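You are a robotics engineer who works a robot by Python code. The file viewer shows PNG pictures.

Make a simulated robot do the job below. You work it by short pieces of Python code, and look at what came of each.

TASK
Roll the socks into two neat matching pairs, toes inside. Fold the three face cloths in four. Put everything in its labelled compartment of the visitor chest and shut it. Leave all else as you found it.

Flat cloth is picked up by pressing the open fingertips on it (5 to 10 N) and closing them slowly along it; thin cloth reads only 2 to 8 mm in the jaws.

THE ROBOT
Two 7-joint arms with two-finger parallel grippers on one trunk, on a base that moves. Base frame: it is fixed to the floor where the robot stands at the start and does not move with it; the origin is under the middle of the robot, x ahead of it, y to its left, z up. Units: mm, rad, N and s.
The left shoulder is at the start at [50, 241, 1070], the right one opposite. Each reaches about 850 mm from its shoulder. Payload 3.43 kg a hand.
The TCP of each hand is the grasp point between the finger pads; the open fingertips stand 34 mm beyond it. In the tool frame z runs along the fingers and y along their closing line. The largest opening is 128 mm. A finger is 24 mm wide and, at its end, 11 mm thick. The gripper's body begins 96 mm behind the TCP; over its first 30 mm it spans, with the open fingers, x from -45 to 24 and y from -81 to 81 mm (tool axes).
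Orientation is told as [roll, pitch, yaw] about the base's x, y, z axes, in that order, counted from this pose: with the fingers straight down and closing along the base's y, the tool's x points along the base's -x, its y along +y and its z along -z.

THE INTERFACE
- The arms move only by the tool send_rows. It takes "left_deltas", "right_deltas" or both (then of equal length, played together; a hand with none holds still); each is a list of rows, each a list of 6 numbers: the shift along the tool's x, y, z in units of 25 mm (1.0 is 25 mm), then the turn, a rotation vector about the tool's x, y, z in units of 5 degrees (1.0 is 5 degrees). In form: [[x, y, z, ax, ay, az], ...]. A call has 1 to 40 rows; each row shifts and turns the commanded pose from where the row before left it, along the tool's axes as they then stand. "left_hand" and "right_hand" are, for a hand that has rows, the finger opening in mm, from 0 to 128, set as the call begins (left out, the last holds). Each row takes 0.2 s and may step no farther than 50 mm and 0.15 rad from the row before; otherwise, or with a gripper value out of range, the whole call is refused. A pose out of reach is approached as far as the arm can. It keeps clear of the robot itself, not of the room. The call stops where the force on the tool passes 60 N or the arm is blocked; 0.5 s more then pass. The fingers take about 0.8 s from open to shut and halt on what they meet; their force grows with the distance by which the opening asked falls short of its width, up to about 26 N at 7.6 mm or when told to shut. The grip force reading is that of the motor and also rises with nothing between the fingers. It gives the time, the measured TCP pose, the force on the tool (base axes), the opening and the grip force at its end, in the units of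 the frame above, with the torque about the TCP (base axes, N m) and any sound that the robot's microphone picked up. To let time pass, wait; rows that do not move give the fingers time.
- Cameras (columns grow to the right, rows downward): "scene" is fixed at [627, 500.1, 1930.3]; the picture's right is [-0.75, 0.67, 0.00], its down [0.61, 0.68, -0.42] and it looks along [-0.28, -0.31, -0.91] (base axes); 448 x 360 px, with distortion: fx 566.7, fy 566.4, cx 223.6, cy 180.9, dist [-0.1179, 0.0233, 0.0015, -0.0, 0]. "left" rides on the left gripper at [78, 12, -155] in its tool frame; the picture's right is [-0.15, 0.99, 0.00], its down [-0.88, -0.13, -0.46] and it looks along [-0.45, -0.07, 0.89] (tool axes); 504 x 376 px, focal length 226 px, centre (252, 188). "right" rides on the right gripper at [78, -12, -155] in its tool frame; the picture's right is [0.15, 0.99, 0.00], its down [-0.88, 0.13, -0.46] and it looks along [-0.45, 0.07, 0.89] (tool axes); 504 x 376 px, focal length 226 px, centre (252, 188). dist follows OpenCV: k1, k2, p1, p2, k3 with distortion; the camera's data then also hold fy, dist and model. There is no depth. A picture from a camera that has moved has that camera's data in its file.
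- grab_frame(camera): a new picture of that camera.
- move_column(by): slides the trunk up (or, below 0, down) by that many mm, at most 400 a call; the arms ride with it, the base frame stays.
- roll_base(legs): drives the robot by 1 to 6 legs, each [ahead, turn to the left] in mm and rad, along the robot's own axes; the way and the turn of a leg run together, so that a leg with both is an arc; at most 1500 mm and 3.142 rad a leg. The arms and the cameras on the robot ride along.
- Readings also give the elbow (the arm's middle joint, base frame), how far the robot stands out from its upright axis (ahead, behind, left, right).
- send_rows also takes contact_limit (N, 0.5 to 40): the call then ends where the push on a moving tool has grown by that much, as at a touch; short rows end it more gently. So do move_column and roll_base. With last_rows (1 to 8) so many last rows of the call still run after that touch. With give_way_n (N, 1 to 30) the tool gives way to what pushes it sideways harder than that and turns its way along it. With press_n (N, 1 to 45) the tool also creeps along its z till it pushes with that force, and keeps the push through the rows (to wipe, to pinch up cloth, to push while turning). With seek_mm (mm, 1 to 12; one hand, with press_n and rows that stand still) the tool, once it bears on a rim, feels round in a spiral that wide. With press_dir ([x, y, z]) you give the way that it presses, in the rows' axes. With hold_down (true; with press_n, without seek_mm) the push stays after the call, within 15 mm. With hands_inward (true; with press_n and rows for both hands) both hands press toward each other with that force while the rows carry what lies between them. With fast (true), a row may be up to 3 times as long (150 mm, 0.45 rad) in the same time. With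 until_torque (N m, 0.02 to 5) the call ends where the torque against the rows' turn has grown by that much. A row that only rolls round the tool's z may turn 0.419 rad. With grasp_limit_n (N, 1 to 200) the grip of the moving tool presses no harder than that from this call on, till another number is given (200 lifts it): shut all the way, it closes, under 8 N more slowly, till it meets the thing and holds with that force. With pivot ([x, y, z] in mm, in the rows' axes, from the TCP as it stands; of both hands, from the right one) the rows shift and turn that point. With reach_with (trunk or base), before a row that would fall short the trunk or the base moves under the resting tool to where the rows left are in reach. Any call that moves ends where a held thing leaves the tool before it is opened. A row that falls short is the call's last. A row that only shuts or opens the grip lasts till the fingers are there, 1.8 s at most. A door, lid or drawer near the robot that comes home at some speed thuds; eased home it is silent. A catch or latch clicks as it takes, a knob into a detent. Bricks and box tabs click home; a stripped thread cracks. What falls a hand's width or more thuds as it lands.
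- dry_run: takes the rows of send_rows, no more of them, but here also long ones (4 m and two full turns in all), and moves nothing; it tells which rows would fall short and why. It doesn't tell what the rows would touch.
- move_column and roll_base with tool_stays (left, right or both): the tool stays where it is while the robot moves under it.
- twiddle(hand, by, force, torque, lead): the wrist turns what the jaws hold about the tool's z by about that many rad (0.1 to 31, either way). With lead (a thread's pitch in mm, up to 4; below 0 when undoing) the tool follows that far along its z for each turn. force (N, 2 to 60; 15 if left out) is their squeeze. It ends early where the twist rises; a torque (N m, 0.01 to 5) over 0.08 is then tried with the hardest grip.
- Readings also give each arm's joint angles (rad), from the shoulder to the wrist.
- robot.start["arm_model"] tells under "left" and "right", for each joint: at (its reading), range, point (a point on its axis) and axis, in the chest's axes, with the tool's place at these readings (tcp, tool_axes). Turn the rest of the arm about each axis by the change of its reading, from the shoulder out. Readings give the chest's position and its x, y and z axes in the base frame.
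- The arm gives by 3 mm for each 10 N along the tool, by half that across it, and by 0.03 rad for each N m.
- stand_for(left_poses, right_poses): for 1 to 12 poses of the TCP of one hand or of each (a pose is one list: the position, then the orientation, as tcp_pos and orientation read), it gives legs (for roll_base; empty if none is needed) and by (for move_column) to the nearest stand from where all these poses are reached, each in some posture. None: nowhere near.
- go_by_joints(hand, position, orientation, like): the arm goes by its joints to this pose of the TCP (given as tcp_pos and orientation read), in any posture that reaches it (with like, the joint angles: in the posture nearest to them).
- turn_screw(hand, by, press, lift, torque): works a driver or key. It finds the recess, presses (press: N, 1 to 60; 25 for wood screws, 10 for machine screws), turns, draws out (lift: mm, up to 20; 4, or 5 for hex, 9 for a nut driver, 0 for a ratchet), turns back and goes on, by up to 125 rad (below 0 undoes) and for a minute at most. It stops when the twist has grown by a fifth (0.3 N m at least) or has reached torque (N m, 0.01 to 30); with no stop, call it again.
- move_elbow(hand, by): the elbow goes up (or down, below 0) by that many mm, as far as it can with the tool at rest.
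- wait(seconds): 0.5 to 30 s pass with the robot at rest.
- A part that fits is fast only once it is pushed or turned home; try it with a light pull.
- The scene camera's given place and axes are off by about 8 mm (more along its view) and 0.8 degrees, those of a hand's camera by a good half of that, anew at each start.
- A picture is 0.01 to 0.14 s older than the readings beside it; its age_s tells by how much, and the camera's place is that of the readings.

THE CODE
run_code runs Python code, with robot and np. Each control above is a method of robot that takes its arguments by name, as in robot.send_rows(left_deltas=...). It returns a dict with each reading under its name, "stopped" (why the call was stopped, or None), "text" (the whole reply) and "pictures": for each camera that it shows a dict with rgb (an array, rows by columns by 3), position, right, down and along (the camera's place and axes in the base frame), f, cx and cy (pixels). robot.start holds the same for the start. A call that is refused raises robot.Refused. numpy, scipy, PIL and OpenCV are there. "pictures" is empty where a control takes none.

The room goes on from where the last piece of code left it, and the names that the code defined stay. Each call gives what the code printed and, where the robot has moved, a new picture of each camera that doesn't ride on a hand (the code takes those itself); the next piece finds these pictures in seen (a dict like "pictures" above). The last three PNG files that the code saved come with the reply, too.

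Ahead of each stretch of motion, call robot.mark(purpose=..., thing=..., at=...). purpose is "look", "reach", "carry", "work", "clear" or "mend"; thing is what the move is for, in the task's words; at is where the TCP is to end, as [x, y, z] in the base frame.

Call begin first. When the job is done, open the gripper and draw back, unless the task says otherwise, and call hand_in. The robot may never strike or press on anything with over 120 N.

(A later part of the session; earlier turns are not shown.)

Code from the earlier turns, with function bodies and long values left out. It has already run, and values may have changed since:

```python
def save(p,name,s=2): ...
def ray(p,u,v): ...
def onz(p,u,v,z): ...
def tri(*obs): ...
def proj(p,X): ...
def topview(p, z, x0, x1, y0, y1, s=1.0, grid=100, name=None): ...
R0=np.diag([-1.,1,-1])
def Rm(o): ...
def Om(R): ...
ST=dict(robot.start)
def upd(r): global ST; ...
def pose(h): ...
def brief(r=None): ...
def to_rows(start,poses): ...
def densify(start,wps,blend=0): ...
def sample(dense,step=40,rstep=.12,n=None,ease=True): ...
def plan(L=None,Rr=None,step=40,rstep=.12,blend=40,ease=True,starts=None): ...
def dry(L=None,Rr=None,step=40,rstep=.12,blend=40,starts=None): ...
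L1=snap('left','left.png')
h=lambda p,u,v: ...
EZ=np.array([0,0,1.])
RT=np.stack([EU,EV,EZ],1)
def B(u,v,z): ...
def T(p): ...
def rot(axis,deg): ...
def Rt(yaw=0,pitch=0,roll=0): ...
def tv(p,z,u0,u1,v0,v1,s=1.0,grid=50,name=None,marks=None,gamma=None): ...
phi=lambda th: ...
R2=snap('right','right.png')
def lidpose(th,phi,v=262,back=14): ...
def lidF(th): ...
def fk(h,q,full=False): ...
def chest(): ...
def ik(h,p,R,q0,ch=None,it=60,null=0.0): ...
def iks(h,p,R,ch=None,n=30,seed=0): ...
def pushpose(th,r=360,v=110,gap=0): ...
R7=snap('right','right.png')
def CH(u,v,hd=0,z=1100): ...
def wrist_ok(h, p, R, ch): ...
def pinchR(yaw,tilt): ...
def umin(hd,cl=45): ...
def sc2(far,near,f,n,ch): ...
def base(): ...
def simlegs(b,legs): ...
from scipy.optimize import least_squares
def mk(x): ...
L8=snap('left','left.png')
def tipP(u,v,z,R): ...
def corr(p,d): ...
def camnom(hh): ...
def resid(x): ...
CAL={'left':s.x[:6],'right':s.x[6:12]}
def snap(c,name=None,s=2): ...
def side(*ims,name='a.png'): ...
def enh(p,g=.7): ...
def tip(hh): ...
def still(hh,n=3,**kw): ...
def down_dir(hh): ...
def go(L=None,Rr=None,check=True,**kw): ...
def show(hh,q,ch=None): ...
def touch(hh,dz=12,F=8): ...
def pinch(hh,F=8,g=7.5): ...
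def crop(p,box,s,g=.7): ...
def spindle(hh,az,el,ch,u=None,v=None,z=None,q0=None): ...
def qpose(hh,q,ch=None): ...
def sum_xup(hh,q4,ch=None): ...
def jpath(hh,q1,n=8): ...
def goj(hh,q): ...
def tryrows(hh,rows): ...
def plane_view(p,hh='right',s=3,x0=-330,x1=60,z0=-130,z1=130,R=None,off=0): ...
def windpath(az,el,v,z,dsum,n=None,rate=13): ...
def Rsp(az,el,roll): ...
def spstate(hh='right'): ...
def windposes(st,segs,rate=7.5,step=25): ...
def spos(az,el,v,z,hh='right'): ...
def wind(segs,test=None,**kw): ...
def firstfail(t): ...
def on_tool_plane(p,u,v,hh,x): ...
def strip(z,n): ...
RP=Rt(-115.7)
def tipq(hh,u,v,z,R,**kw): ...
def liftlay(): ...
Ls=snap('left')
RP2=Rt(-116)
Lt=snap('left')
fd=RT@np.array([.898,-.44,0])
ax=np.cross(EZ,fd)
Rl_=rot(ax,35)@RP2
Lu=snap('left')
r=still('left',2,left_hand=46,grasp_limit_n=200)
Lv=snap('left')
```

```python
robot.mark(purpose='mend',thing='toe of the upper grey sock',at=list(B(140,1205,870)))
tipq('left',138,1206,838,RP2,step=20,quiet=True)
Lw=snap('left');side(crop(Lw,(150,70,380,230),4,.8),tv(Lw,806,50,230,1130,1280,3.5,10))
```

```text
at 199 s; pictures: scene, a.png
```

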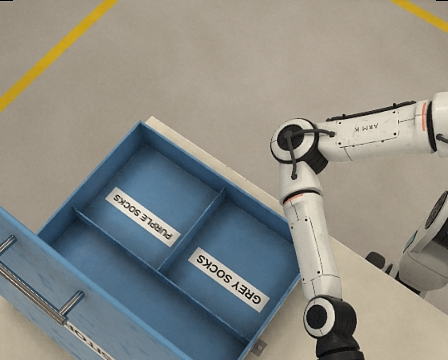

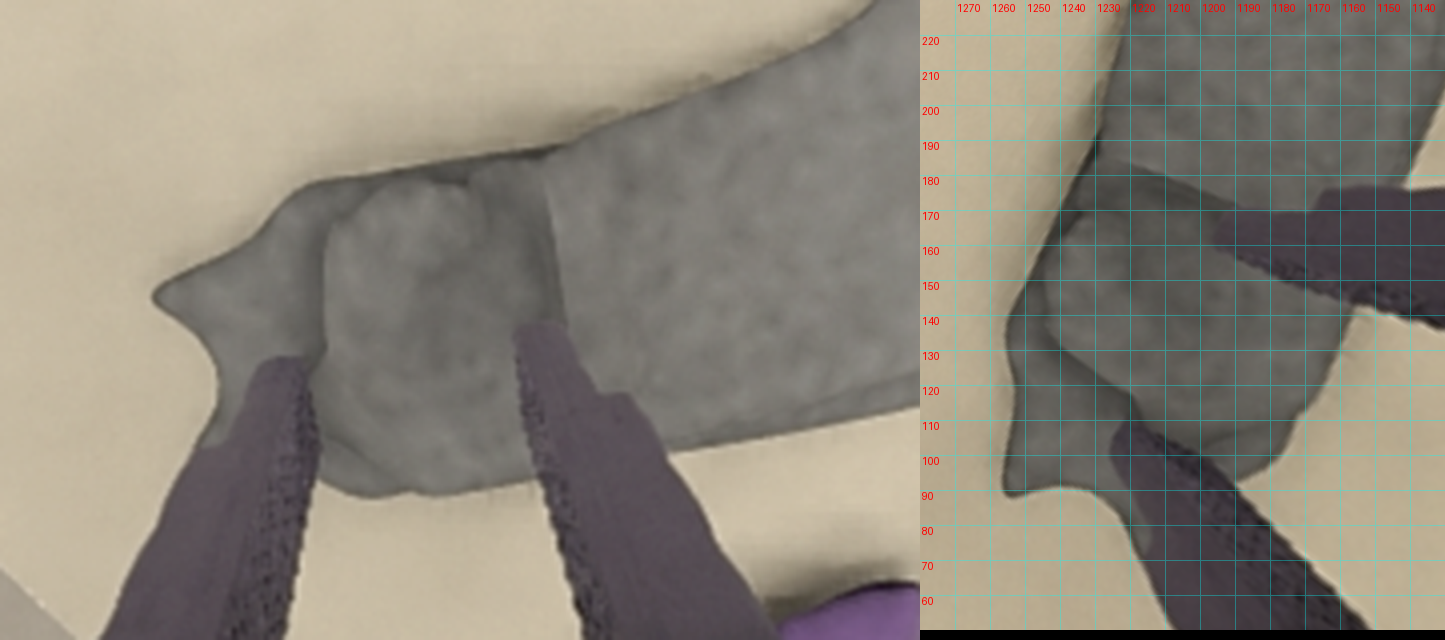

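```python
RP3=rot(ax,-3)@RP2;print(RT.T@RP3[:,2])
robot.mark(purpose='reach',thing='toes of the grey socks',at=list(B(129,1211,838)))
tipq('left',129,1211,811,RP3,step=20,quiet=True,left_hand=52)
touch('left',F=9);La=snap('left');pinch('left',F=9);Lb=snap('left')
side(crop(La,(150,70,350,250),3.3),crop(Lb,(150,70,350,250),3.3))
```

```text
[ 0.05 -0.02 -1.  ]
touch left [ 129.85 1210.78  804.05] [-0.6, 0.4, 9.1]
pinch left [ 130.74 1210.14  803.26] [0.0, 0.9, 10.1] gap 8.7 4.7 None
at 206 s; pictures: scene, a.png
```

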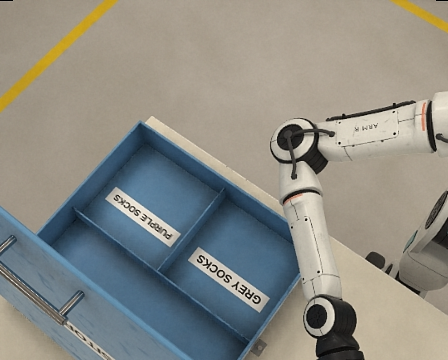

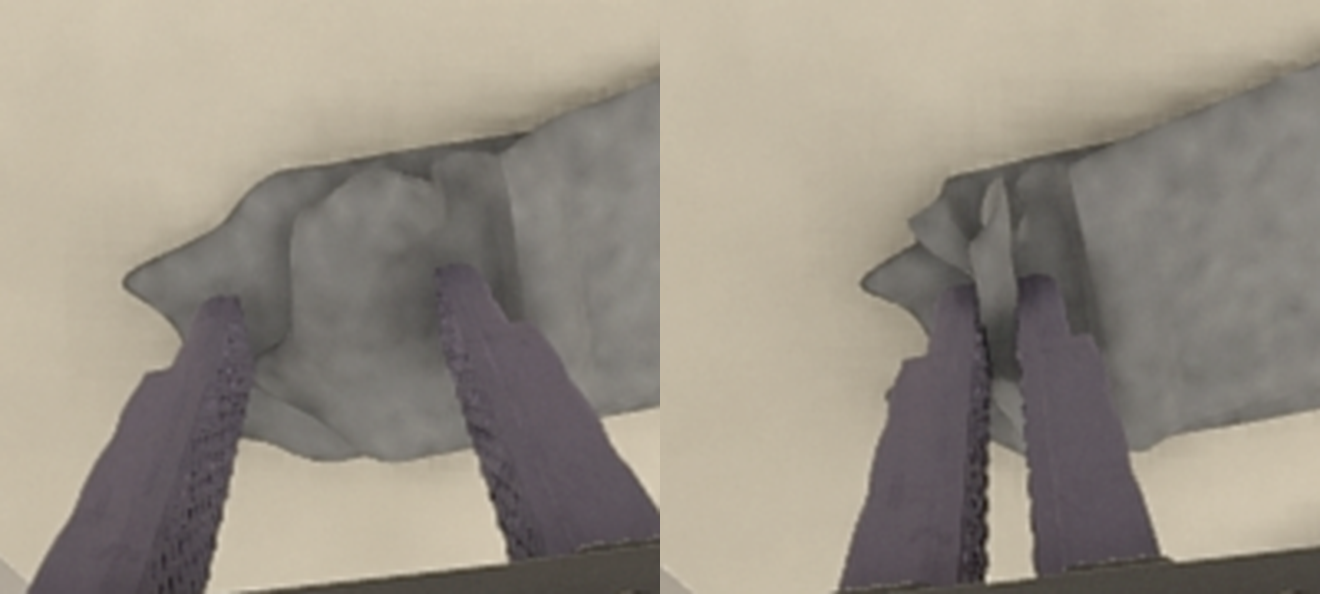

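```python
robot.mark(purpose='carry',thing='grey socks',at=list(B(289,1151,1220)))
r=still('left',2,left_hand=0,grasp_limit_n=11);print(ST['left_finger_gap'],ST['left_gripper_force'])
W=[tipP(150,1205,880,RP2),tipP(260,1190,1085,Rt(-100)),tipP(285,1175,1180,Rt(-60)),tipP(289,1155,1188,Rt(75))]
go(L=W,step=35,rstep=.13)
pS=spos(75,15,1020,1160);print(pS)
rows=to_rows(pose('right'),windposes(spstate(),[((330,850,1150),60,12,0),(pS,75,15,0)],step=40))
print(tryrows('right',rows+[[0,0,0,0,0,4.]]*27))
robot.mark(purpose='reach',thing='toes of the grey socks',at=list(B(*pS)))
r=upd(robot.send_rows(right_deltas=rows));brief(r);print(ST['right_joint angles'],spstate())
Rd=snap('right');Ld=snap('left');side(crop(Rd,(150,0,350,230),3.3,.6),crop(Ld,(150,0,350,230),3.3))
```

```text
7.5 7.6
t 214.3 stopped None
  left [343.6, 1079.4, 1217.2] [0.005, 0.0, 1.51] F [-2.2, 1.3, -0.1] gap 6.3 g 8.8
  right [530.6, 683.8, 1130.3] [3.124, -1.433, -2.138] F [-1.6, 1.6, 0.2] gap 96.3 g 0.0
   left joints allow a turn about the tool's z of: [4.712, -1.396]
[ 254.14 1020.   1160.  ]
every row is in reach
t 216.5 stopped None
  left [343.5, 1079.5, 1217.2] [0.005, 0.0, 1.508] F [-1.6, 1.0, 0.0] gap 6.3 g 9.0
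  right [335.0, 940.1, 1160.4] [3.142, -1.309, -1.632] F [-1.1, 1.4, -0.1] gap 96.3 g 0.0
   right joints allow a turn about the tool's z of: [6.283, -0.524]
[0.822, 0.379, -1.112, 1.843, -2.88, 0.007, -2.482] (array([ 253.27, 1020.01, 1160.4 ]), np.float64(74.91745036373231), np.float64(14.999823343674064), np.float64(179.99374634890998))
at 216 s; pictures: scene, a.png
```

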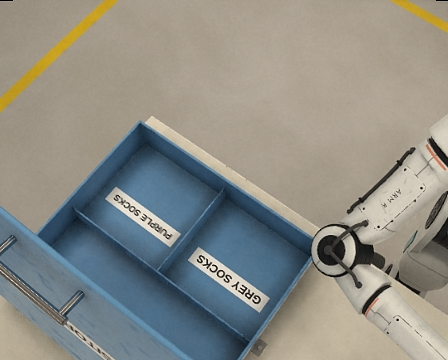

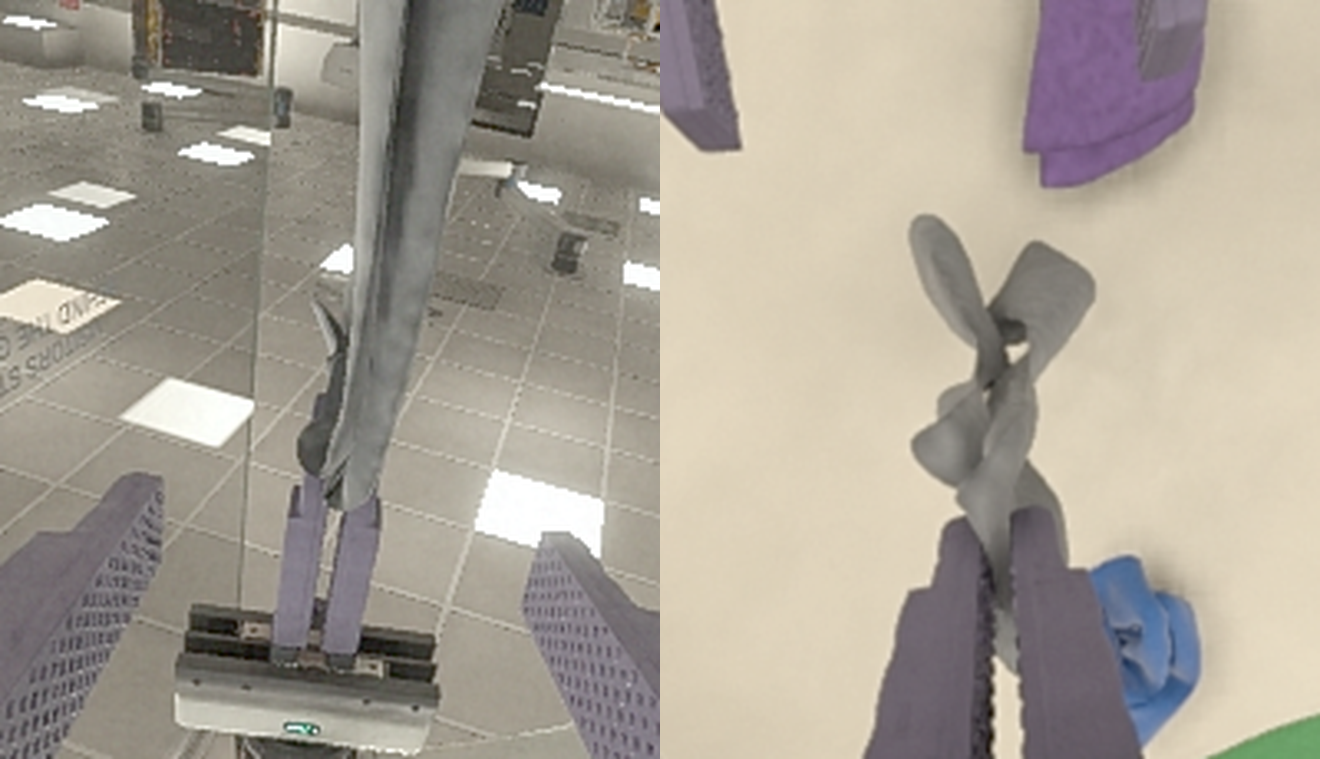

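```python
robot.mark(purpose='work',thing='roll of grey socks',at=list(pose('right')[0]))
pR,RR=pose('right');c=T(pR-RR[:,2]*7)
go(L=[tipP(c[0]+19,c[1]+70,1183,Rt(75)),tipP(c[0],c[1],c[2]+19.5,Rt(75))],step=22)
r=still('right',2,right_hand=0,grasp_limit_n=10);brief(r)
Lf=snap('left');Rf=snap('right');side(crop(Rf,(130,0,390,260),2.6,.6),crop(Lf,(130,0,390,260),2.6))
```

```text
t 218.6 stopped None
  left [334.9, 933.4, 1212.0] [0.0, 0.003, 1.517] F [0.2, 1.4, 1.3] gap 6.3 g 9.3
  right [335.5, 940.2, 1160.4] [3.14, -1.309, -1.63] F [-1.6, -0.5, 1.2] gap 96.3 g 0.0
   left joints allow a turn about the tool's z of: [5.236, -1.222]
t 224.1 stopped None
  left [335.1, 933.3, 1212.1] [-0.002, 0.003, 1.515] F [0.9, 0.9, 2.0] gap 6.3 g 8.3
  right [335.4, 940.2, 1159.9] [3.131, -1.312, -1.621] F [-3.4, 1.3, 0.1] gap 6.6 g 19.6
   right joints allow a turn about the tool's z of: [6.283, -0.524]
at 224 s; pictures: scene, a.png
```

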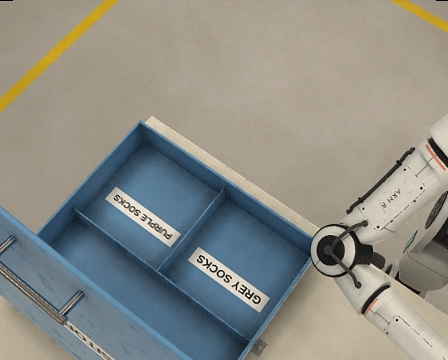

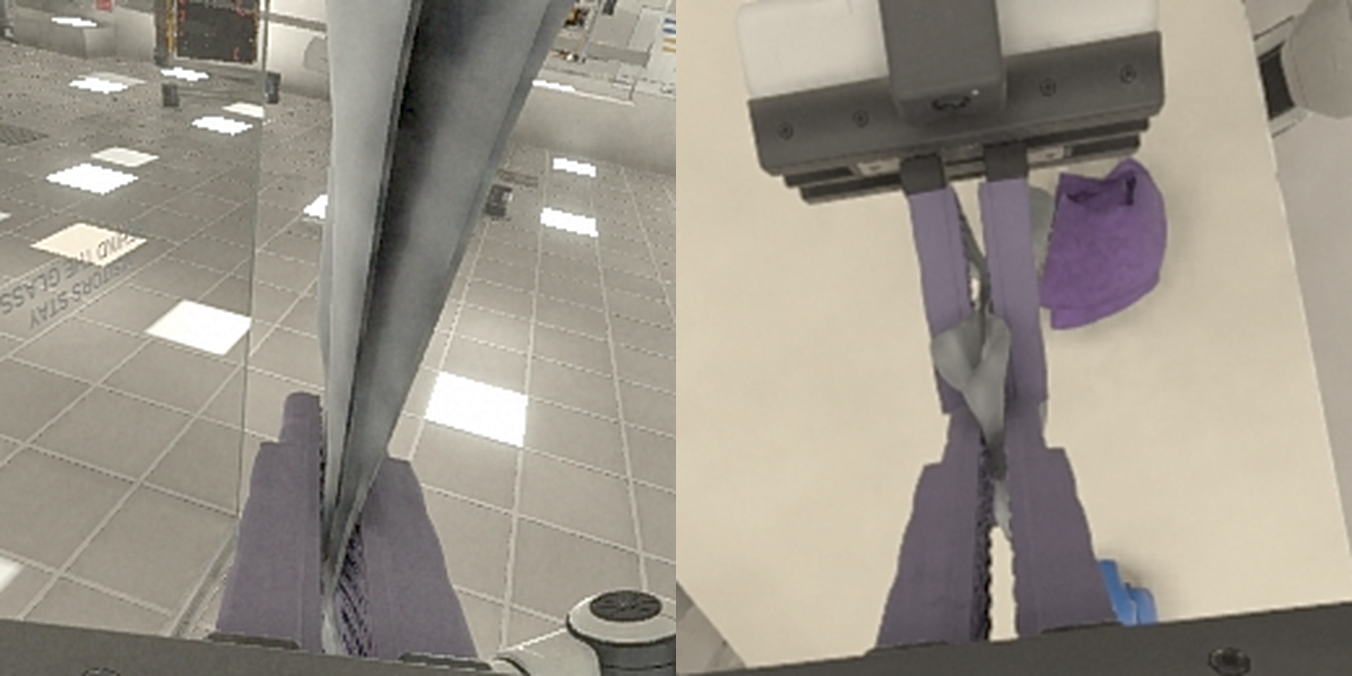

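```python
r=still('left',1,left_hand=30,grasp_limit_n=200);t=tip('left')
go(L=[tipP(t[0],t[1]+3,t[2]+55,Rt(75)),tipP(175,1075,1225,Rt(75,8)),tipP(135,1098,1120,Rt(75,18))],step=40,quiet=True,left_hand=40)
Lg=snap('left');v0=plane_view(Lg,s=1.8)
spin=lambda deg,per=10:[[0,0,0,0,0,deg/int(np.ceil(abs(deg)/per))/5]]*int(np.ceil(abs(deg)/per))
st=spstate();st1=(st[0],st[1],st[2],st[3]+190)
p1=spos(75,-5,1020,1090)
rows1=spin(190);rows2=to_rows((B(*st[0]),Rsp(*st1[1:])),windposes(st1,[(p1,75,-5,40)]));rows3=spin(100)
print(tryrows('right',rows1+rows2+spin(220,20)))
r=upd(robot.send_rows(right_deltas=rows1+rows2+rows3));print(r['stopped'],ST['right_joint angles'],spstate())
Li=snap('left');Ri=snap('right')
side(v0,plane_view(Li,s=1.8),crop(Ri,(120,0,440,280),1.8))
```

```text
every row is in reach
None [1.278, 0.442, -1.553, 1.634, 0.15, 0.012, 0.625] (array([ 315.78, 1020.65, 1089.7 ]), np.float64(75.2677444050089), np.float64(-4.878493524843976), np.float64(149.94440391292287))
at 235 s; pictures: scene, a.png
```

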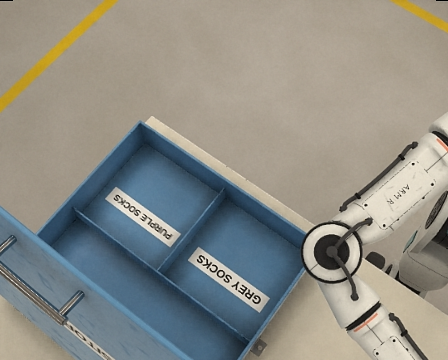

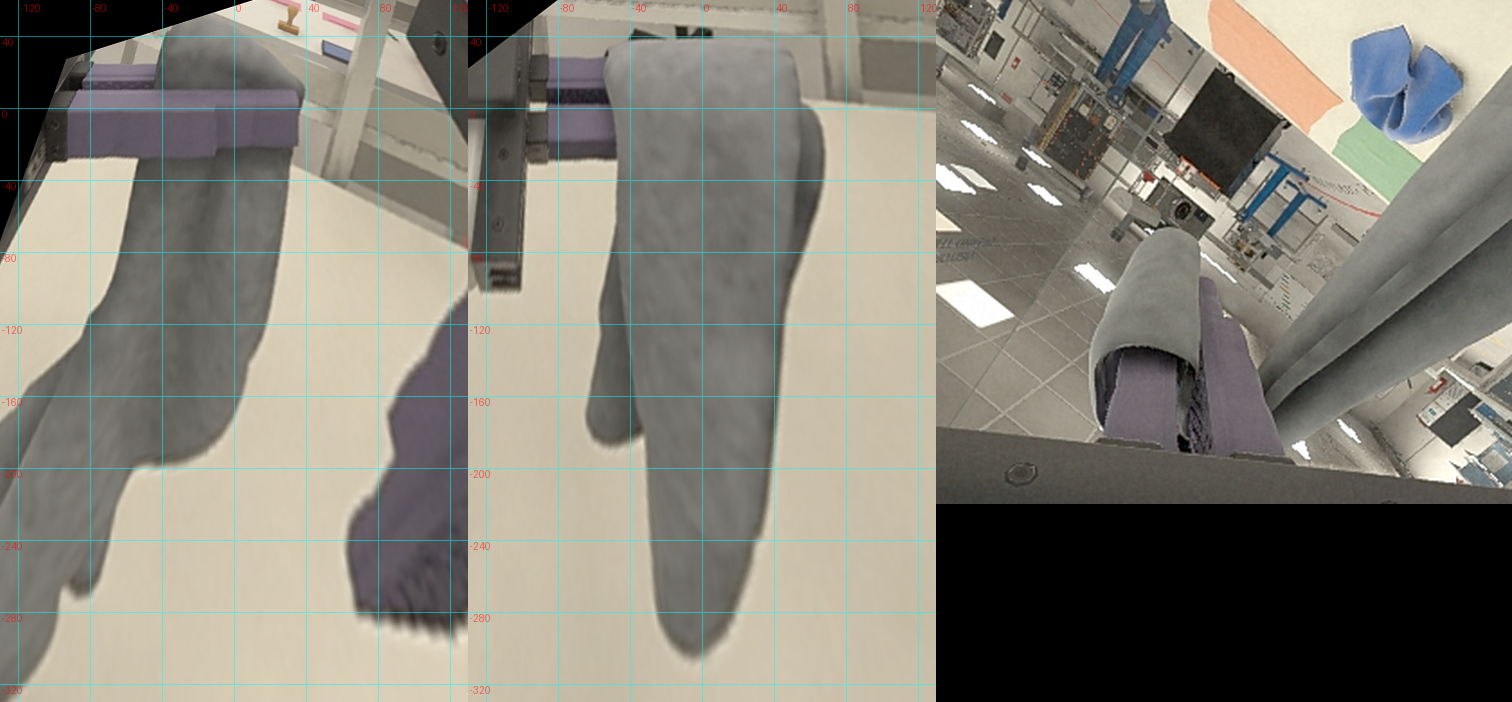

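```python
r=upd(robot.send_rows(right_deltas=spin(120)));print(r['stopped'],ST['right_joint angles'],spstate())
Lj=snap('left');Rj=snap('right')
side(plane_view(Lj,s=2.2,x0=-240),crop(Rj,(0,40,400,300),2.3))
```

```text
None [1.292, 0.443, -1.573, 1.641, 1.22, 0.017, 1.663] (array([ 314.94, 1020.52, 1089.7 ]), np.float64(75.21549847153786), np.float64(-4.8011157086097), np.float64(-89.71251236591844))
at 240 s; pictures: scene, a.png
```

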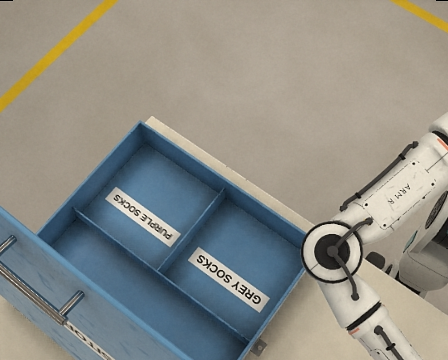

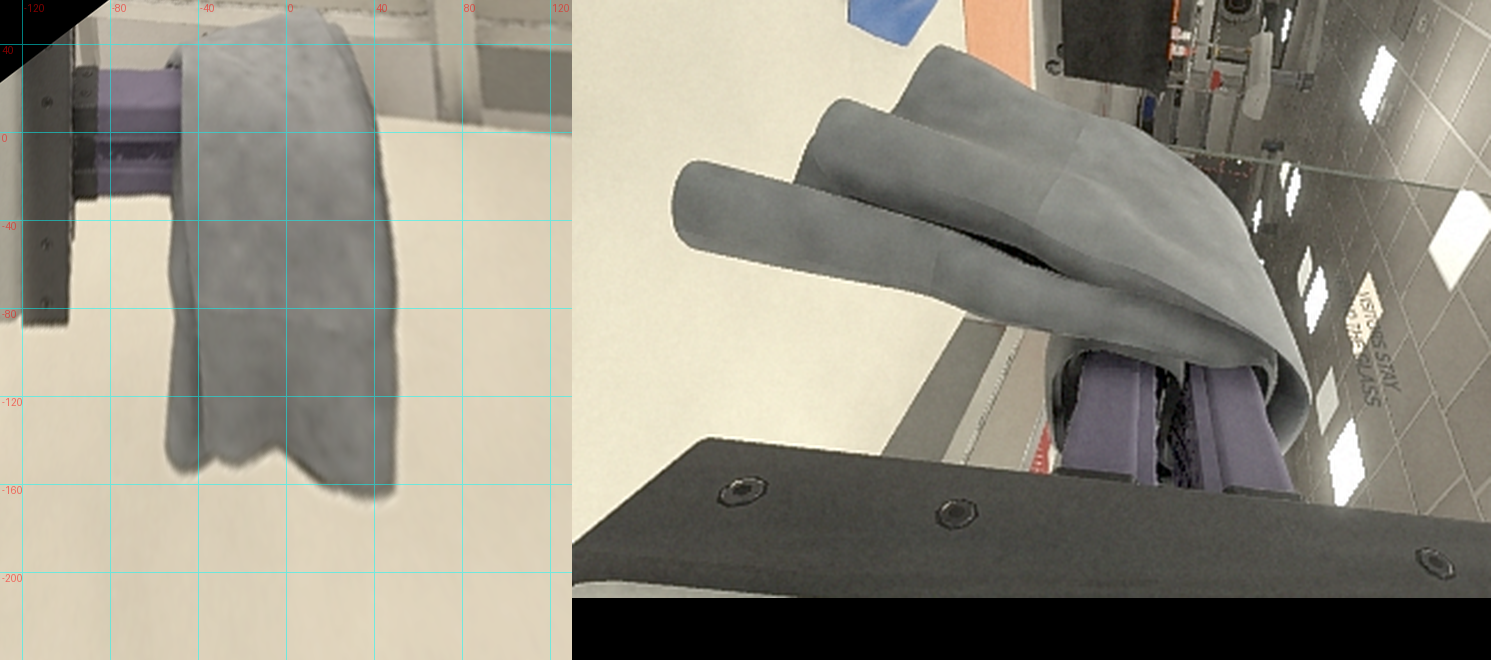

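```python
az=62;fw=np.array([np.sin(np.radians(az)),-np.cos(np.radians(az)),0]);end=np.array([185,810,0.])
segs=[(end+fw*130+[0,0,960],az,-8,0),(end+fw*125+[0,0,915],az,-11,0),(end+fw*80+[0,0,875],az,-18,0),(end+fw*30+[0,0,848],az,-25,0),(end+[0,0,845],az,-25,0)]
rows=to_rows(pose('right'),windposes(spstate(),segs[:1],step=35))
W=windposes(spstate(),segs[:1],step=35);W+=windposes((segs[0][0],az,-8,spstate()[3]),segs[1:],step=15)
rows=to_rows(pose('right'),W);t=tryrows('right',rows);print(len(rows),t);assert 'every' in t
robot.mark(purpose='carry',thing='roll of grey socks',at=list(B(185,810,845)))
r=upd(robot.send_rows(right_deltas=rows));brief(r);print(ST['right_joint angles'],spstate(),T(ST['right_elbow']))
pR,RR=pose('right');st=spstate();F0=Rsp(st[1],st[2],0);nS,lS,aS=F0.T
Rstrip=np.stack([-aS,np.cross(-nS,-aS),-nS],1)
robot.mark(purpose='reach',thing='roll of grey socks',at=list(strip(-70,-32)[0]))
go(L=[strip(-40,170),strip(-70,55)],left_hand=40,step=40)
Lm=snap('left');Rl=snap('right');side(crop(Lm,(150,60,350,260),3.3,.7),crop(Rl,(90,40,400,300),2.5,.7))
```

```text
25 every row is in reach
t 245.8 stopped None
  left [193.6, 990.1, 1152.9] [-0.304, -0.084, 1.522] F [-0.6, 0.4, 1.0] gap 40.5 g 0.2
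  right [311.0, 720.5, 845.2] [1.14, 0.004, -0.291] F [-1.2, 1.9, 0.0] gap 6.6 g 19.9
   right joints allow a turn about the tool's z of: [2.618, -6.283]
[0.01, 0.817, -0.78, 2.04, 0.874, -0.305, 1.23] (array([185.61, 809.72, 845.2 ]), np.float64(61.83225693053313), np.float64(-24.68260069720828), np.float64(-89.7477719445092)) [ -88.87  382.69 1003.  ]
t 248.6 stopped None
  left [303.1, 695.2, 954.1] [0.004, 0.433, 1.283] F [0.4, -0.1, 2.2] gap 40.5 g 0.0
  right [311.0, 720.7, 845.3] [1.14, 0.004, -0.29] F [-0.6, 0.8, 1.0] gap 6.6 g 19.6
   left joints allow a turn about the tool's z of: [5.236, -1.222]
at 249 s; pictures: scene, a.png
```

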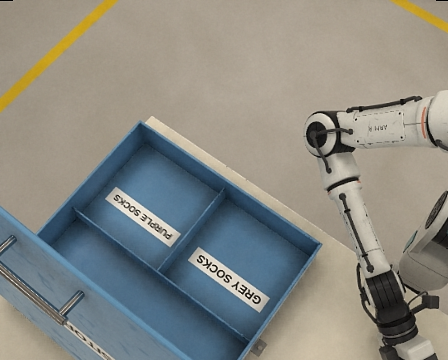

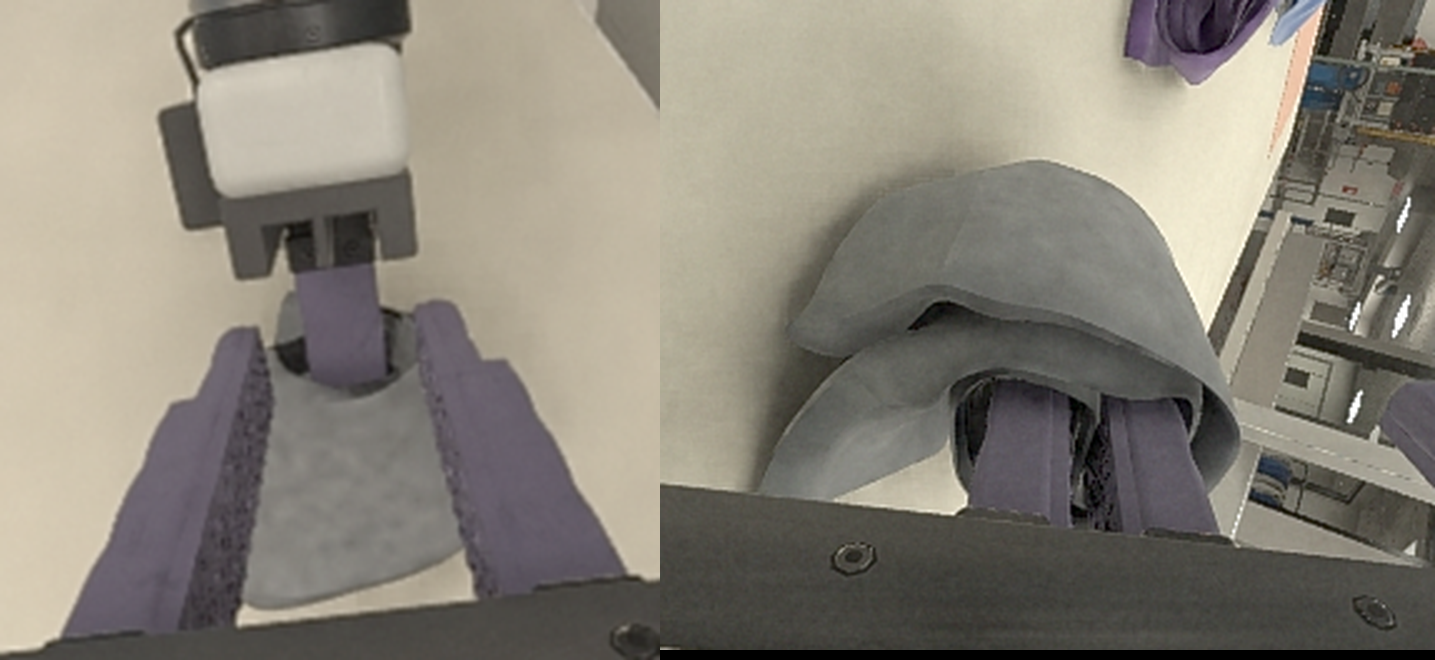

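```python
print(on_tool_plane(Rl,90+(1100-660)/2.5,40+395/2.5,'right',14),on_tool_plane(Rl,90+(1000-660)/2.5,40+373/2.5,'right',14))
r=go(L=[strip(-70,-32)],step=25,quiet=True)
robot.mark(purpose='clear',thing='roll of grey socks',at=list(pR-aS*135))
r=still(['left','right'],2,left_hand=27,right_hand=12.5,grasp_limit_n=200);brief(r)
go(Rr=[(pR-aS*45,RR)],step=12,quiet=True)
sh=-(RT@fw)*25-EZ*24;pL,RL=pose('left')
go(L=[(pL+sh,RL)],Rr=[(pR-aS*80+sh,RR)],step=10)
Ro=snap('right')
go(Rr=[(pR-aS*135+sh,RR)],step=18,quiet=True)
go(L=[(pL+sh-aS*12+nS*20,RL),tipP(165,810,935,Rt(62,0,-10))],step=35,left_hand=90)
Lp=snap('left');Rp=snap('right')
side(crop(Lp,(130,50,390,250),2.8,.7),crop(Rp,(160,50,330,220),4,.7).rotate(90))
```

```text
[ 14.     1.64 -46.83] [ 14.   -20.54 -42.5 ]
t 251.2 stopped None
  left [293.6, 660.3, 876.8] [0.0, 0.429, 1.281] F [0.1, -0.8, 1.1] gap 27.6 g 0.4
  right [311.2, 720.6, 845.0] [1.131, 0.002, -0.288] F [-1.4, 1.7, 0.2] gap 12.6 g 0.0
   left joints allow a turn about the tool's z of: [5.236, -1.222] | right joints allow a turn about the tool's z of: [2.618, -6.283]
t 254.2 stopped None
  left [269.6, 666.8, 852.5] [0.0, 0.431, 1.283] F [-0.5, -2.4, 2.8] gap 27.0 g 1.3
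  right [265.9, 658.2, 854.4] [1.138, 0.007, -0.297] F [1.2, 3.8, -0.2] gap 12.6 g 0.0
   left joints allow a turn about the tool's z of: [5.236, -1.222] | right joints allow a turn about the tool's z of: [2.618, -6.283]
t 257.1 stopped None
  left [289.3, 722.7, 969.0] [-0.082, 0.157, 1.281] F [-0.5, -0.7, 0.4] gap 89.7 g 0.1
  right [251.8, 610.2, 877.9] [1.138, 0.007, -0.288] F [-1.4, 1.7, -1.2] gap 12.6 g 0.0
   left joints allow a turn about the tool's z of: [5.585, -1.047]
at 257 s; pictures: scene, a.png
```

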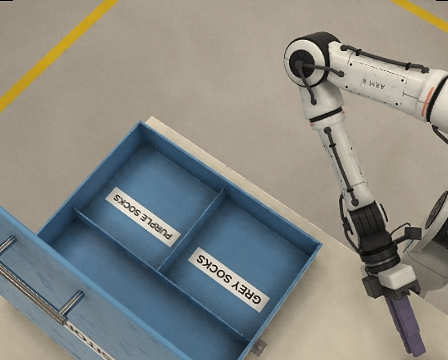

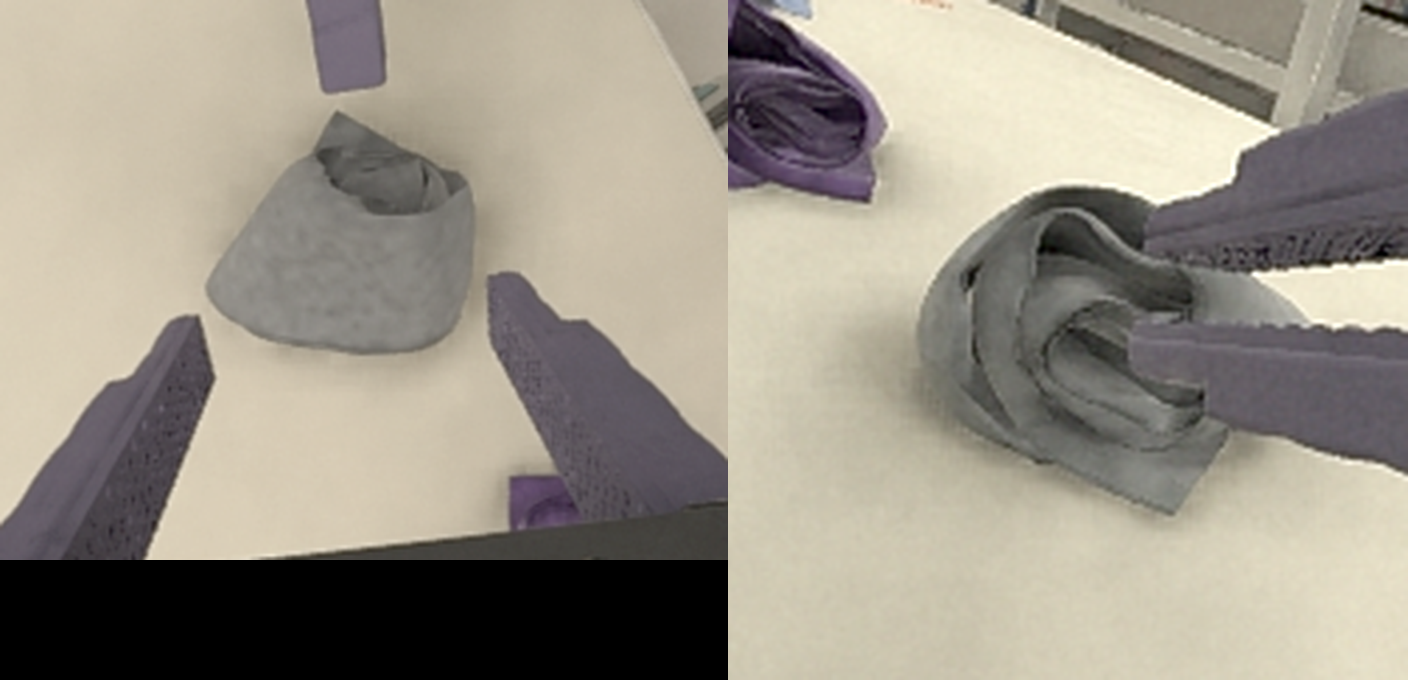

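```python
side(tv(enh(Lp),820,80,280,720,920,3.5,10),tv(enh(corr(L8,CAL['left'])),812,180,400,1310,1570,3.2,20))
tv(enh(corr(L1,CAL['left'])),802,-20,740,1280,1900,1.3,50,'b.png')
```

```text
at 257 s; pictures: a.png, b.png
```

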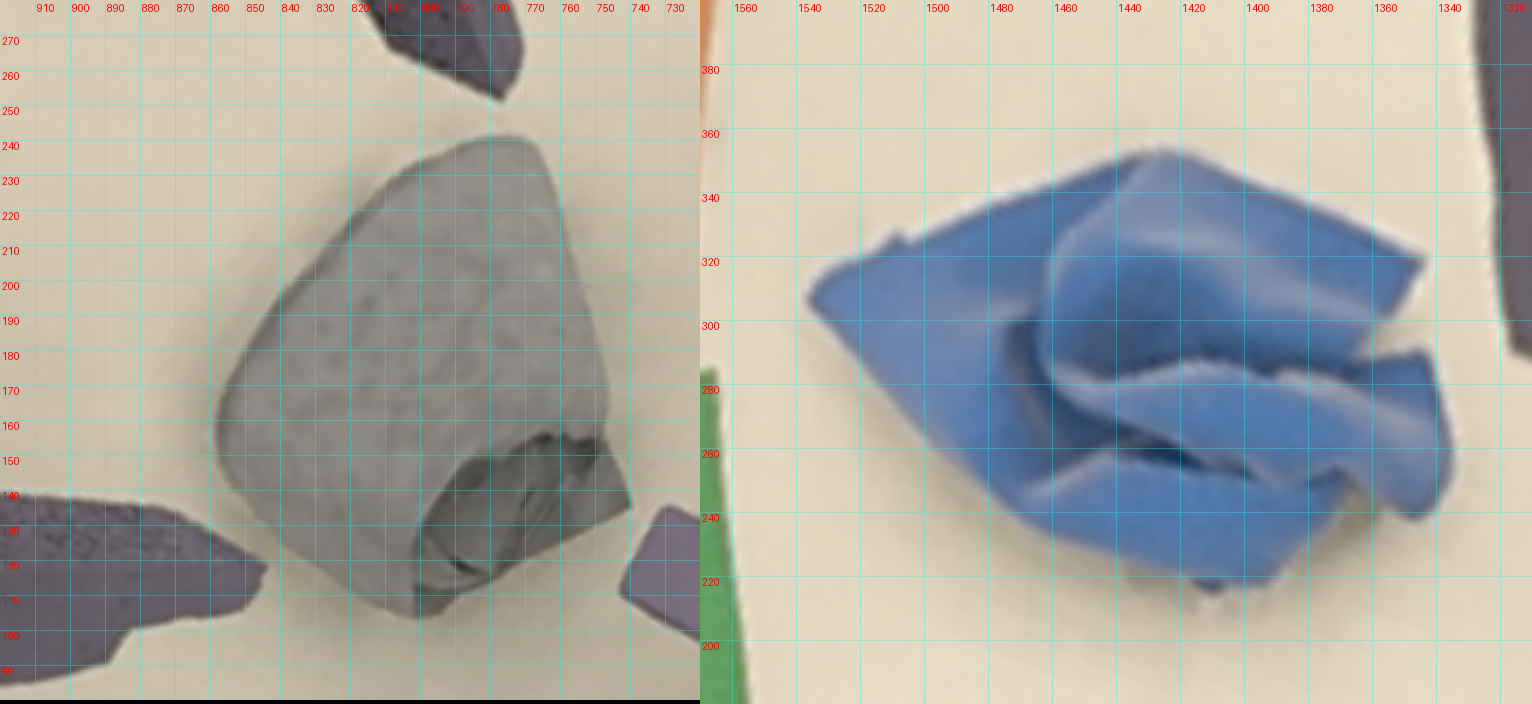

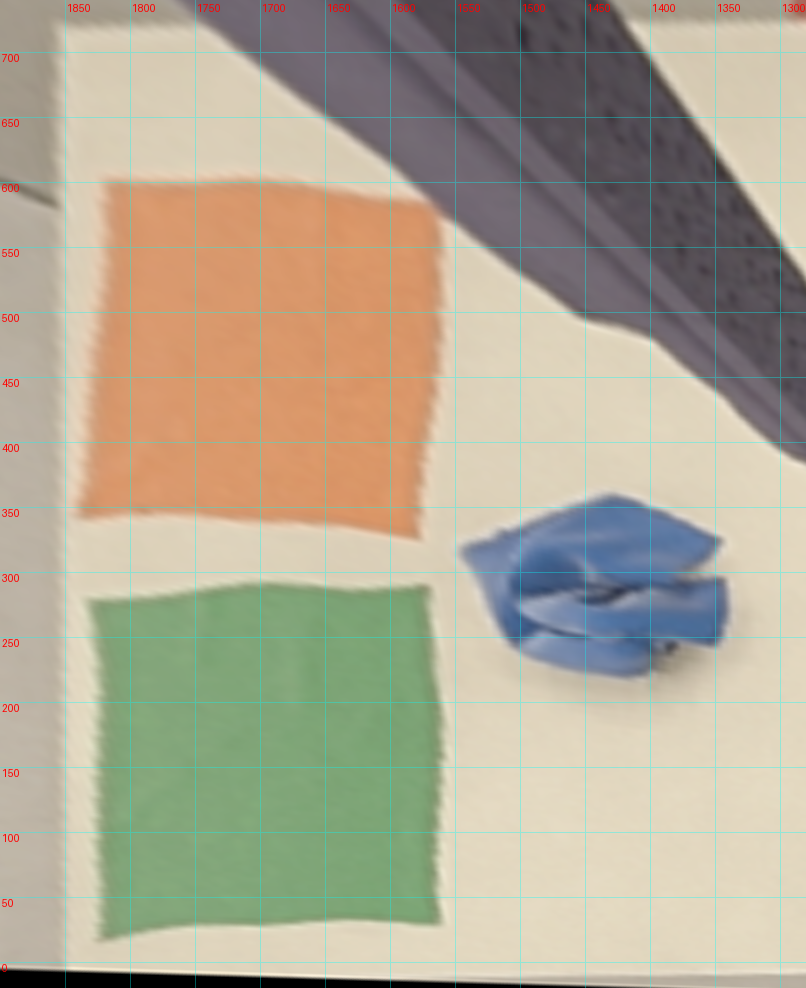

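```python
def ok2(ch,items): return [round(float(wrist_ok(hh,*tipP(u,v,z,R),ch)),2) for hh,u,v,z,R in items]
items=[('left',58,1800,802,Rt(-90)),('right',60,1588,802,Rt(90)),('left',240,1803,812,Rt(-90,-28)),('right',240,1594,812,Rt(90,-28)),('left',372,1812,802,Rt(-90)),('right',360,1602,802,Rt(90)),('left',307,1520,802,Rt(0)),('right',320,1350,802,Rt(0))]
for u,v,hd,z in((-200,1570,0,1150),(-200,1620,0,1150),(-190,1620,0,1130),(-190,1650,0,1130),(-200,1650,0,1180),(-190,1600,8,1130)):
    print(u,v,hd,z,ok2(CH(u,v,hd,z),items))
x,e=tri(h(corr(R2,CAL['right']),577,205),h(corr(R7,CAL['right']),0,0)) if False else (None,None)
print('leg foot',T(onz(corr(R2,CAL['right']),577/2,205/2,0)),T(onz(corr(R2,CAL['right']),535/2,413/2,0)))
```

```text
-200 1570 0 1150 [0.95, 0.39, 0.58, 0.1, 0.76, 0.11, 0.19, 0.84]
-200 1620 0 1150 [0.97, 0.55, 0.53, 0.28, 0.69, 0.29, 0.01, 0.89]
-190 1620 0 1130 [0.97, 0.52, 0.55, 0.31, 0.71, 0.33, 0.04, 0.91]
-190 1650 0 1130 [0.88, 0.62, 0.52, 0.38, 0.66, 0.42, -0.09, 0.92]
-200 1650 0 1180 [0.87, 0.63, 0.51, 0.35, 0.63, 0.37, -0.16, 0.93]
-190 1600 8 1130 [0.92, 0.57, 0.41, 0.45, 0.54, 0.51, -0.13, 0.94]
leg foot [56.49 30.53  0.  ] [703.    29.07   0.  ]
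at 257 s; pictures: none, as the robot has not moved
```

```python
def chp(x,y,z,yaw):
    cp,cR=chest();return (np.r_[cp[:2],0]+cR@np.array([x,y,z],float),cR@rot(EZ,yaw)@R0)
robot.mark(purpose='reach',thing='green face cloth',at=list(B(60,1700,950)))
pL,RL=pose('left');pR,RR=pose('right')
Lw=[chp(350,120,1030,10),chp(340,190,1040,-90)]
Rw=[(pR+[0,0,110]-aS*10,rot(RR[:,0],0)@RR),chp(370,-150,1030,-20),chp(340,-40,1040,90)]
dry(L=Lw,Rr=Rw,step=45,rstep=.14)
go(L=Lw,Rr=Rw,step=45,rstep=.14,left_hand=44,right_hand=44)
print(ST['left_joint angles'],ST['right_joint angles'])
def drive_to(U,V,HD,back=130,R=170):
    b=base();sg=1 if V>b[1] else -1
    def mk(x): return [[-back,sg*.4],[0,np.radians(sg*90-b[2])-sg*.4],[x[0],0],[x[1],np.radians(HD-sg*90)]]
    s=least_squares(lambda x:simlegs(b,mk(x))[-1,:2]-[U,V],[500,250]);legs=[[float(a),float(c)] for a,c in mk(s.x)]
    print(legs,simlegs(b,legs));return legs
legs=drive_to(-197,1610,0,back=170)
```

```text
right hand would fall short: row 3, 4, 5, 6, 7, 8, 9, 10, 11, 12, 13, 14, 15, 16, 17, 18, 19, 20, 21, 23, 25 (row 3: joint 1, 4 at its end (1 is at the shoulder); short by 29.0 mm and 0.017 rad; the last pose is in reach with the trunk moved by -250.0 mm; with reach_with the robot looks for a place from which the rows are in reach)
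Traceback (most recent call last):
  File "code82", line 9, in <module>
    go(L=Lw,Rr=Rw,step=45,rstep=.14,left_hand=44,right_hand=44)
    ~~^^^^^^^^^^^^^^^^^^^^^^^^^^^^^^^^^^^^^^^^^^^^^^^^^^^^^^^^^
  File "code31", line 9, in go
    if 'every row is in reach' not in t: raise RuntimeError(t)
                                         ^^^^^^^^^^^^^^^^^^^^^
RuntimeError: right hand would fall short: row 3, 4, 5, 6, 7, 8, 9, 10, 11, 12, 13, 14, 15, 16, 17, 18, 19, 20, 21, 23, 25 (row 3: joint 1, 4 at its end (1 is at the shoulder); short by 29.0 mm and 0.017 rad; the last pose is in reach with the trunk moved by -250.0 mm; with reach_with the robot looks for a place from which the rows are in reach)
at 257 s; pictures: scene
```

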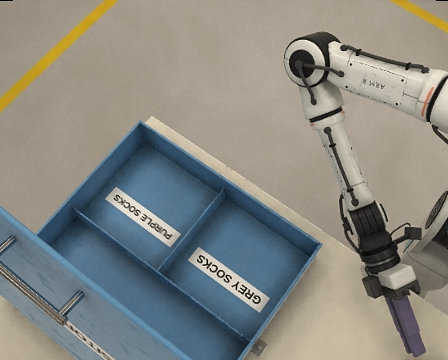

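```python
print(ST['right_joint angles'])
Rw=[(B(200,680,925),Rsp(58,-40,-90)),(B(220,690,1000),Rsp(55,-75,-70)),chp(360,-80,1035,30),chp(340,-40,1040,90)]
print(RT.T@Rw[1][1],RT.T@Rw[2][1])
dry(L=Lw,Rr=Rw,step=45,rstep=.14)
```

```text
[-0.417, 1.3, -0.602, 2.281, 0.925, 0.061, 1.26]
[[-0.58  0.8   0.15]
 [ 0.81  0.55  0.21]
 [ 0.09  0.24 -0.97]] [[-0.81 -0.59 -0.  ]
 [-0.59  0.81 -0.  ]
 [ 0.   -0.   -1.  ]]
every row is in reach
at 257 s; pictures: scene
```

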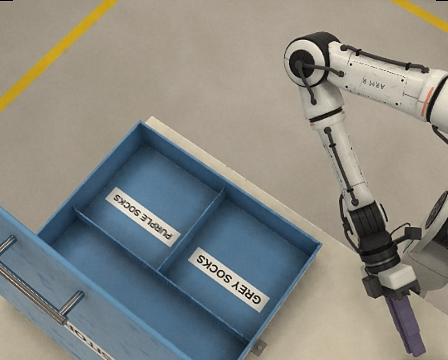

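```python
go(L=Lw,Rr=Rw,step=45,rstep=.14,left_hand=44,right_hand=44)
print(ST['left_joint angles'],ST['right_joint angles'])
def drive_to(U,V,HD,back=130):
    b=base();sg=1 if V>b[1] else -1
    def mk(x): return [[-back,sg*.4],[0,np.radians(sg*90-b[2])-sg*.4],[x[0],0],[x[1],np.radians(HD-sg*90)]]
    s=least_squares(lambda x:simlegs(b,mk(x))[-1,:2]-[U,V],[500,250]);legs=[[float(a),float(c)] for a,c in mk(s.x)]
    print(legs,simlegs(b,legs));return legs
Lx=snap('left');Rx=snap('right')
legs=drive_to(-197,1610,0,back=190)
r=upd(robot.roll_base(legs=legs));brief(r);print(base())
Ly=snap('left');Ry=snap('right')
side(tv(Ly,802,-60,660,1280,1900,1.1,50),tv(Ry,802,-60,660,1280,1900,1.1,50))
side(tv(enh(Lx),820,50,300,700,1120,1.7,20),tv(enh(Rx),820,50,300,700,1120,1.7,20),name='b.png')
```

```text
t 263.3 stopped None
  left [194.7, 946.7, 1039.1] [0.002, 0.0, -1.269] F [0.9, -0.4, 1.6] gap 44.4 g 0.1
  right [263.0, 727.0, 1039.9] [-0.005, 0.003, 1.876] F [-1.1, 0.3, 1.0] gap 43.5 g 0.1
   left joints allow a turn about the tool's z of: [2.618, -3.491] | right joints allow a turn about the tool's z of: [2.967, -2.967]
[2.114, 0.874, -1.984, 2.255, 1.847, -1.374, -0.291] [1.56, 0.372, -1.389, 2.032, 1.635, -1.74, 0.093]
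[[-190.0, 0.4], [0.0, 1.0691824855403285], [652.4518308842529, 0.0], [288.6226677614705, -1.5707963267948966]] [[-380.74  773.81   28.74]
 [-380.74  773.81   90.  ]
 [-380.74 1426.26   90.  ]
 [-197.   1610.      0.  ]]
t 274.9 stopped None
  left [71.9, 1678.0, 1038.5] [0.002, 0.0, -1.372] F [0.7, 0.0, 1.0] gap 44.4 g 0.0
  right [117.0, 1453.1, 1039.8] [-0.005, 0.003, 1.77] F [0.5, 1.7, 2.4] gap 43.5 g 0.0
   cut short: leg 4
[-197.39 1608.03   -0.19]
at 275 s; pictures: scene, a.png, b.png
```

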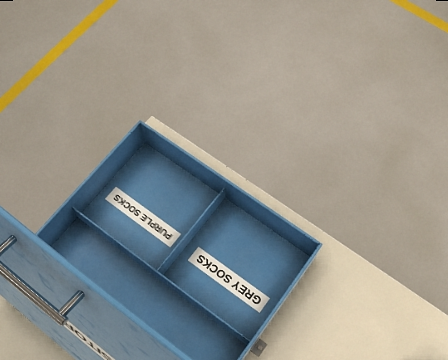

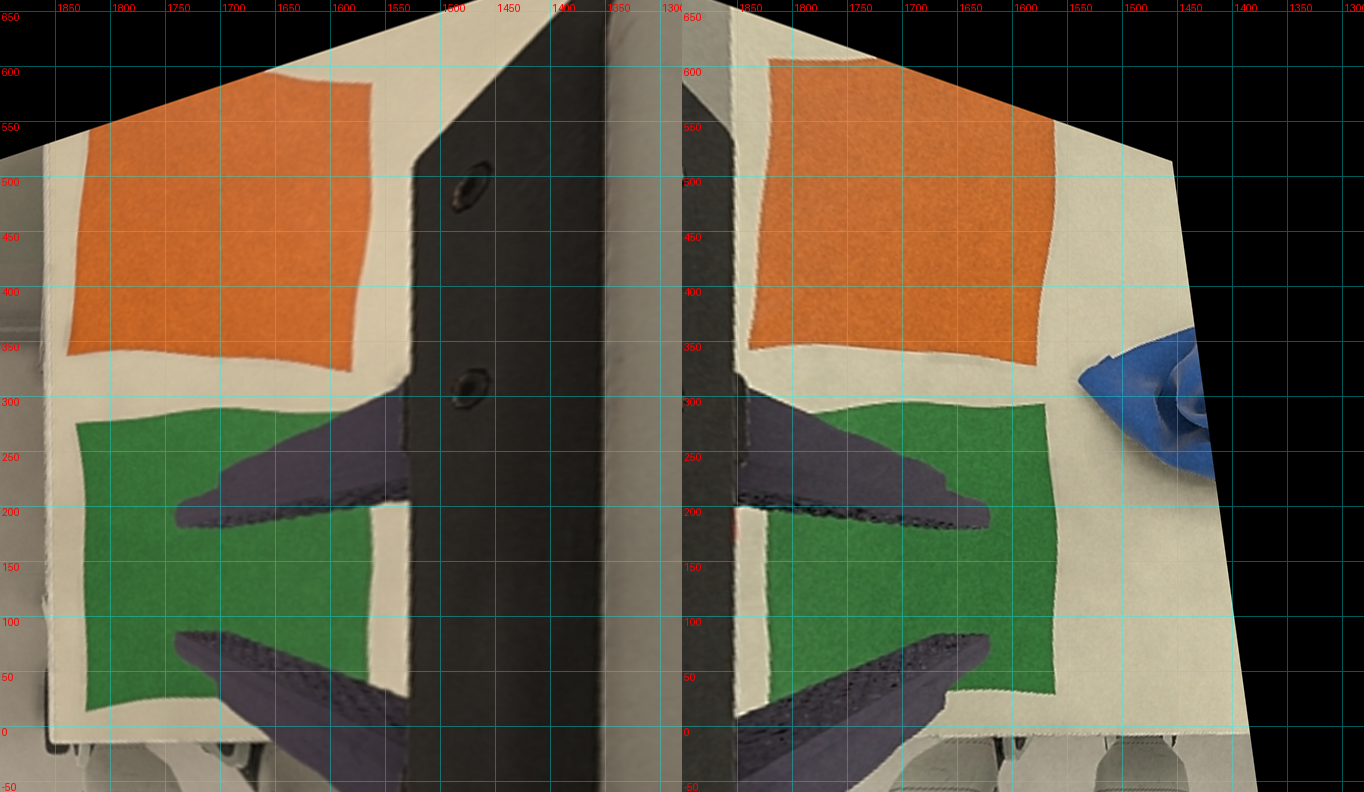

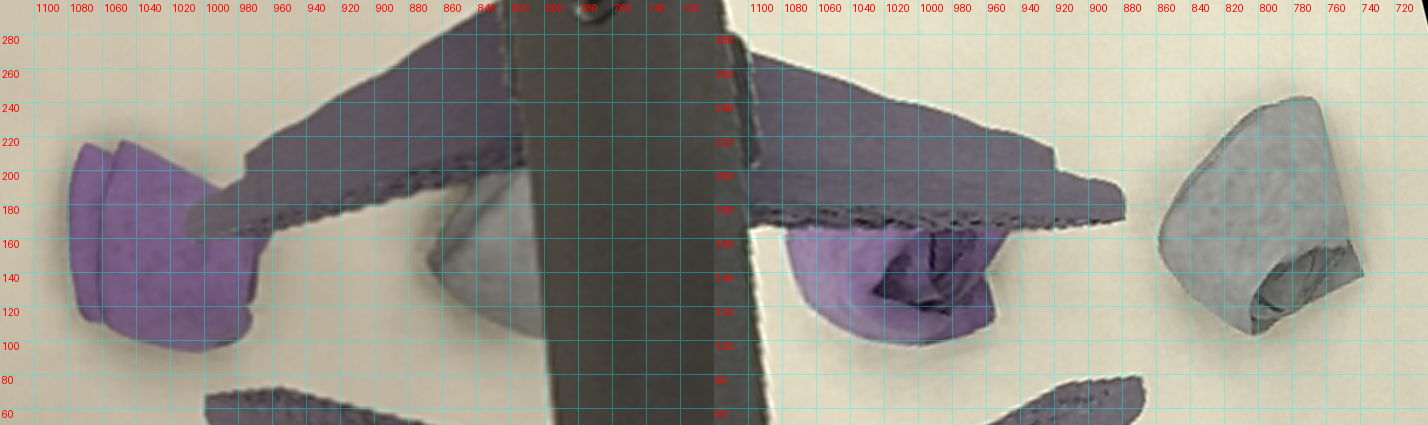

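```python
robot.mark(purpose='reach',thing='green face cloth',at=list(B(55,1797,836)))
brief(upd(robot.move_column(by=-80)))
RLc,RRc=Rt(-90),Rt(90)
def both(l,r_,**kw): return go(L=[tipP(*x) for x in l],Rr=[tipP(*x) for x in r_],**kw)
both([(56,1797,850,RLc),(55,1797,808,RLc)],[(63,1586,850,RRc),(62,1586,808,RRc)],step=35)
Lz=snap('left');Rz=snap('right')
side(tv(Lz,802,-20,140,1720,1860,4,10),tv(Rz,802,-20,140,1520,1660,4,10))
```

```text
t 276.4 stopped None
  left [72.0, 1678.1, 959.1] [0.002, 0.0, -1.372] F [0.4, -0.2, 2.3] gap 44.4 g 0.0
  right [116.9, 1453.0, 960.6] [-0.007, 0.003, 1.768] F [0.3, 0.6, 0.1] gap 43.5 g 0.1
Traceback (most recent call last):
  File "code85", line 6, in <module>
    both([(56,1797,850,RLc),(55,1797,808,RLc)],[(63,1586,850,RRc),(62,1586,808,RRc)],step=35)
    ~~~~^^^^^^^^^^^^^^^^^^^^^^^^^^^^^^^^^^^^^^^^^^^^^^^^^^^^^^^^^^^^^^^^^^^^^^^^^^^^^^^^^^^^^
  File "code85", line 5, in both
    def both(l,r_,**kw): return go(L=[tipP(*x) for x in l],Rr=[tipP(*x) for x in r_],**kw)
                                ~~^^^^^^^^^^^^^^^^^^^^^^^^^^^^^^^^^^^^^^^^^^^^^^^^^^^^^^^^
  File "code31", line 9, in go
    if 'every row is in reach' not in t: raise RuntimeError(t)
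                                         ^^^^^^^^^^^^^^^^^^^^^
RuntimeError: left hand would fall short: row 4, 5 (row 4: joint 4 at its end (1 is at the shoulder); short by 11.0 mm and 0.0 rad; the last pose is in reach with the trunk moved by 50.0 mm; with reach_with the robot looks for a place from which the rows are in reach)
at 276 s; pictures: scene
```

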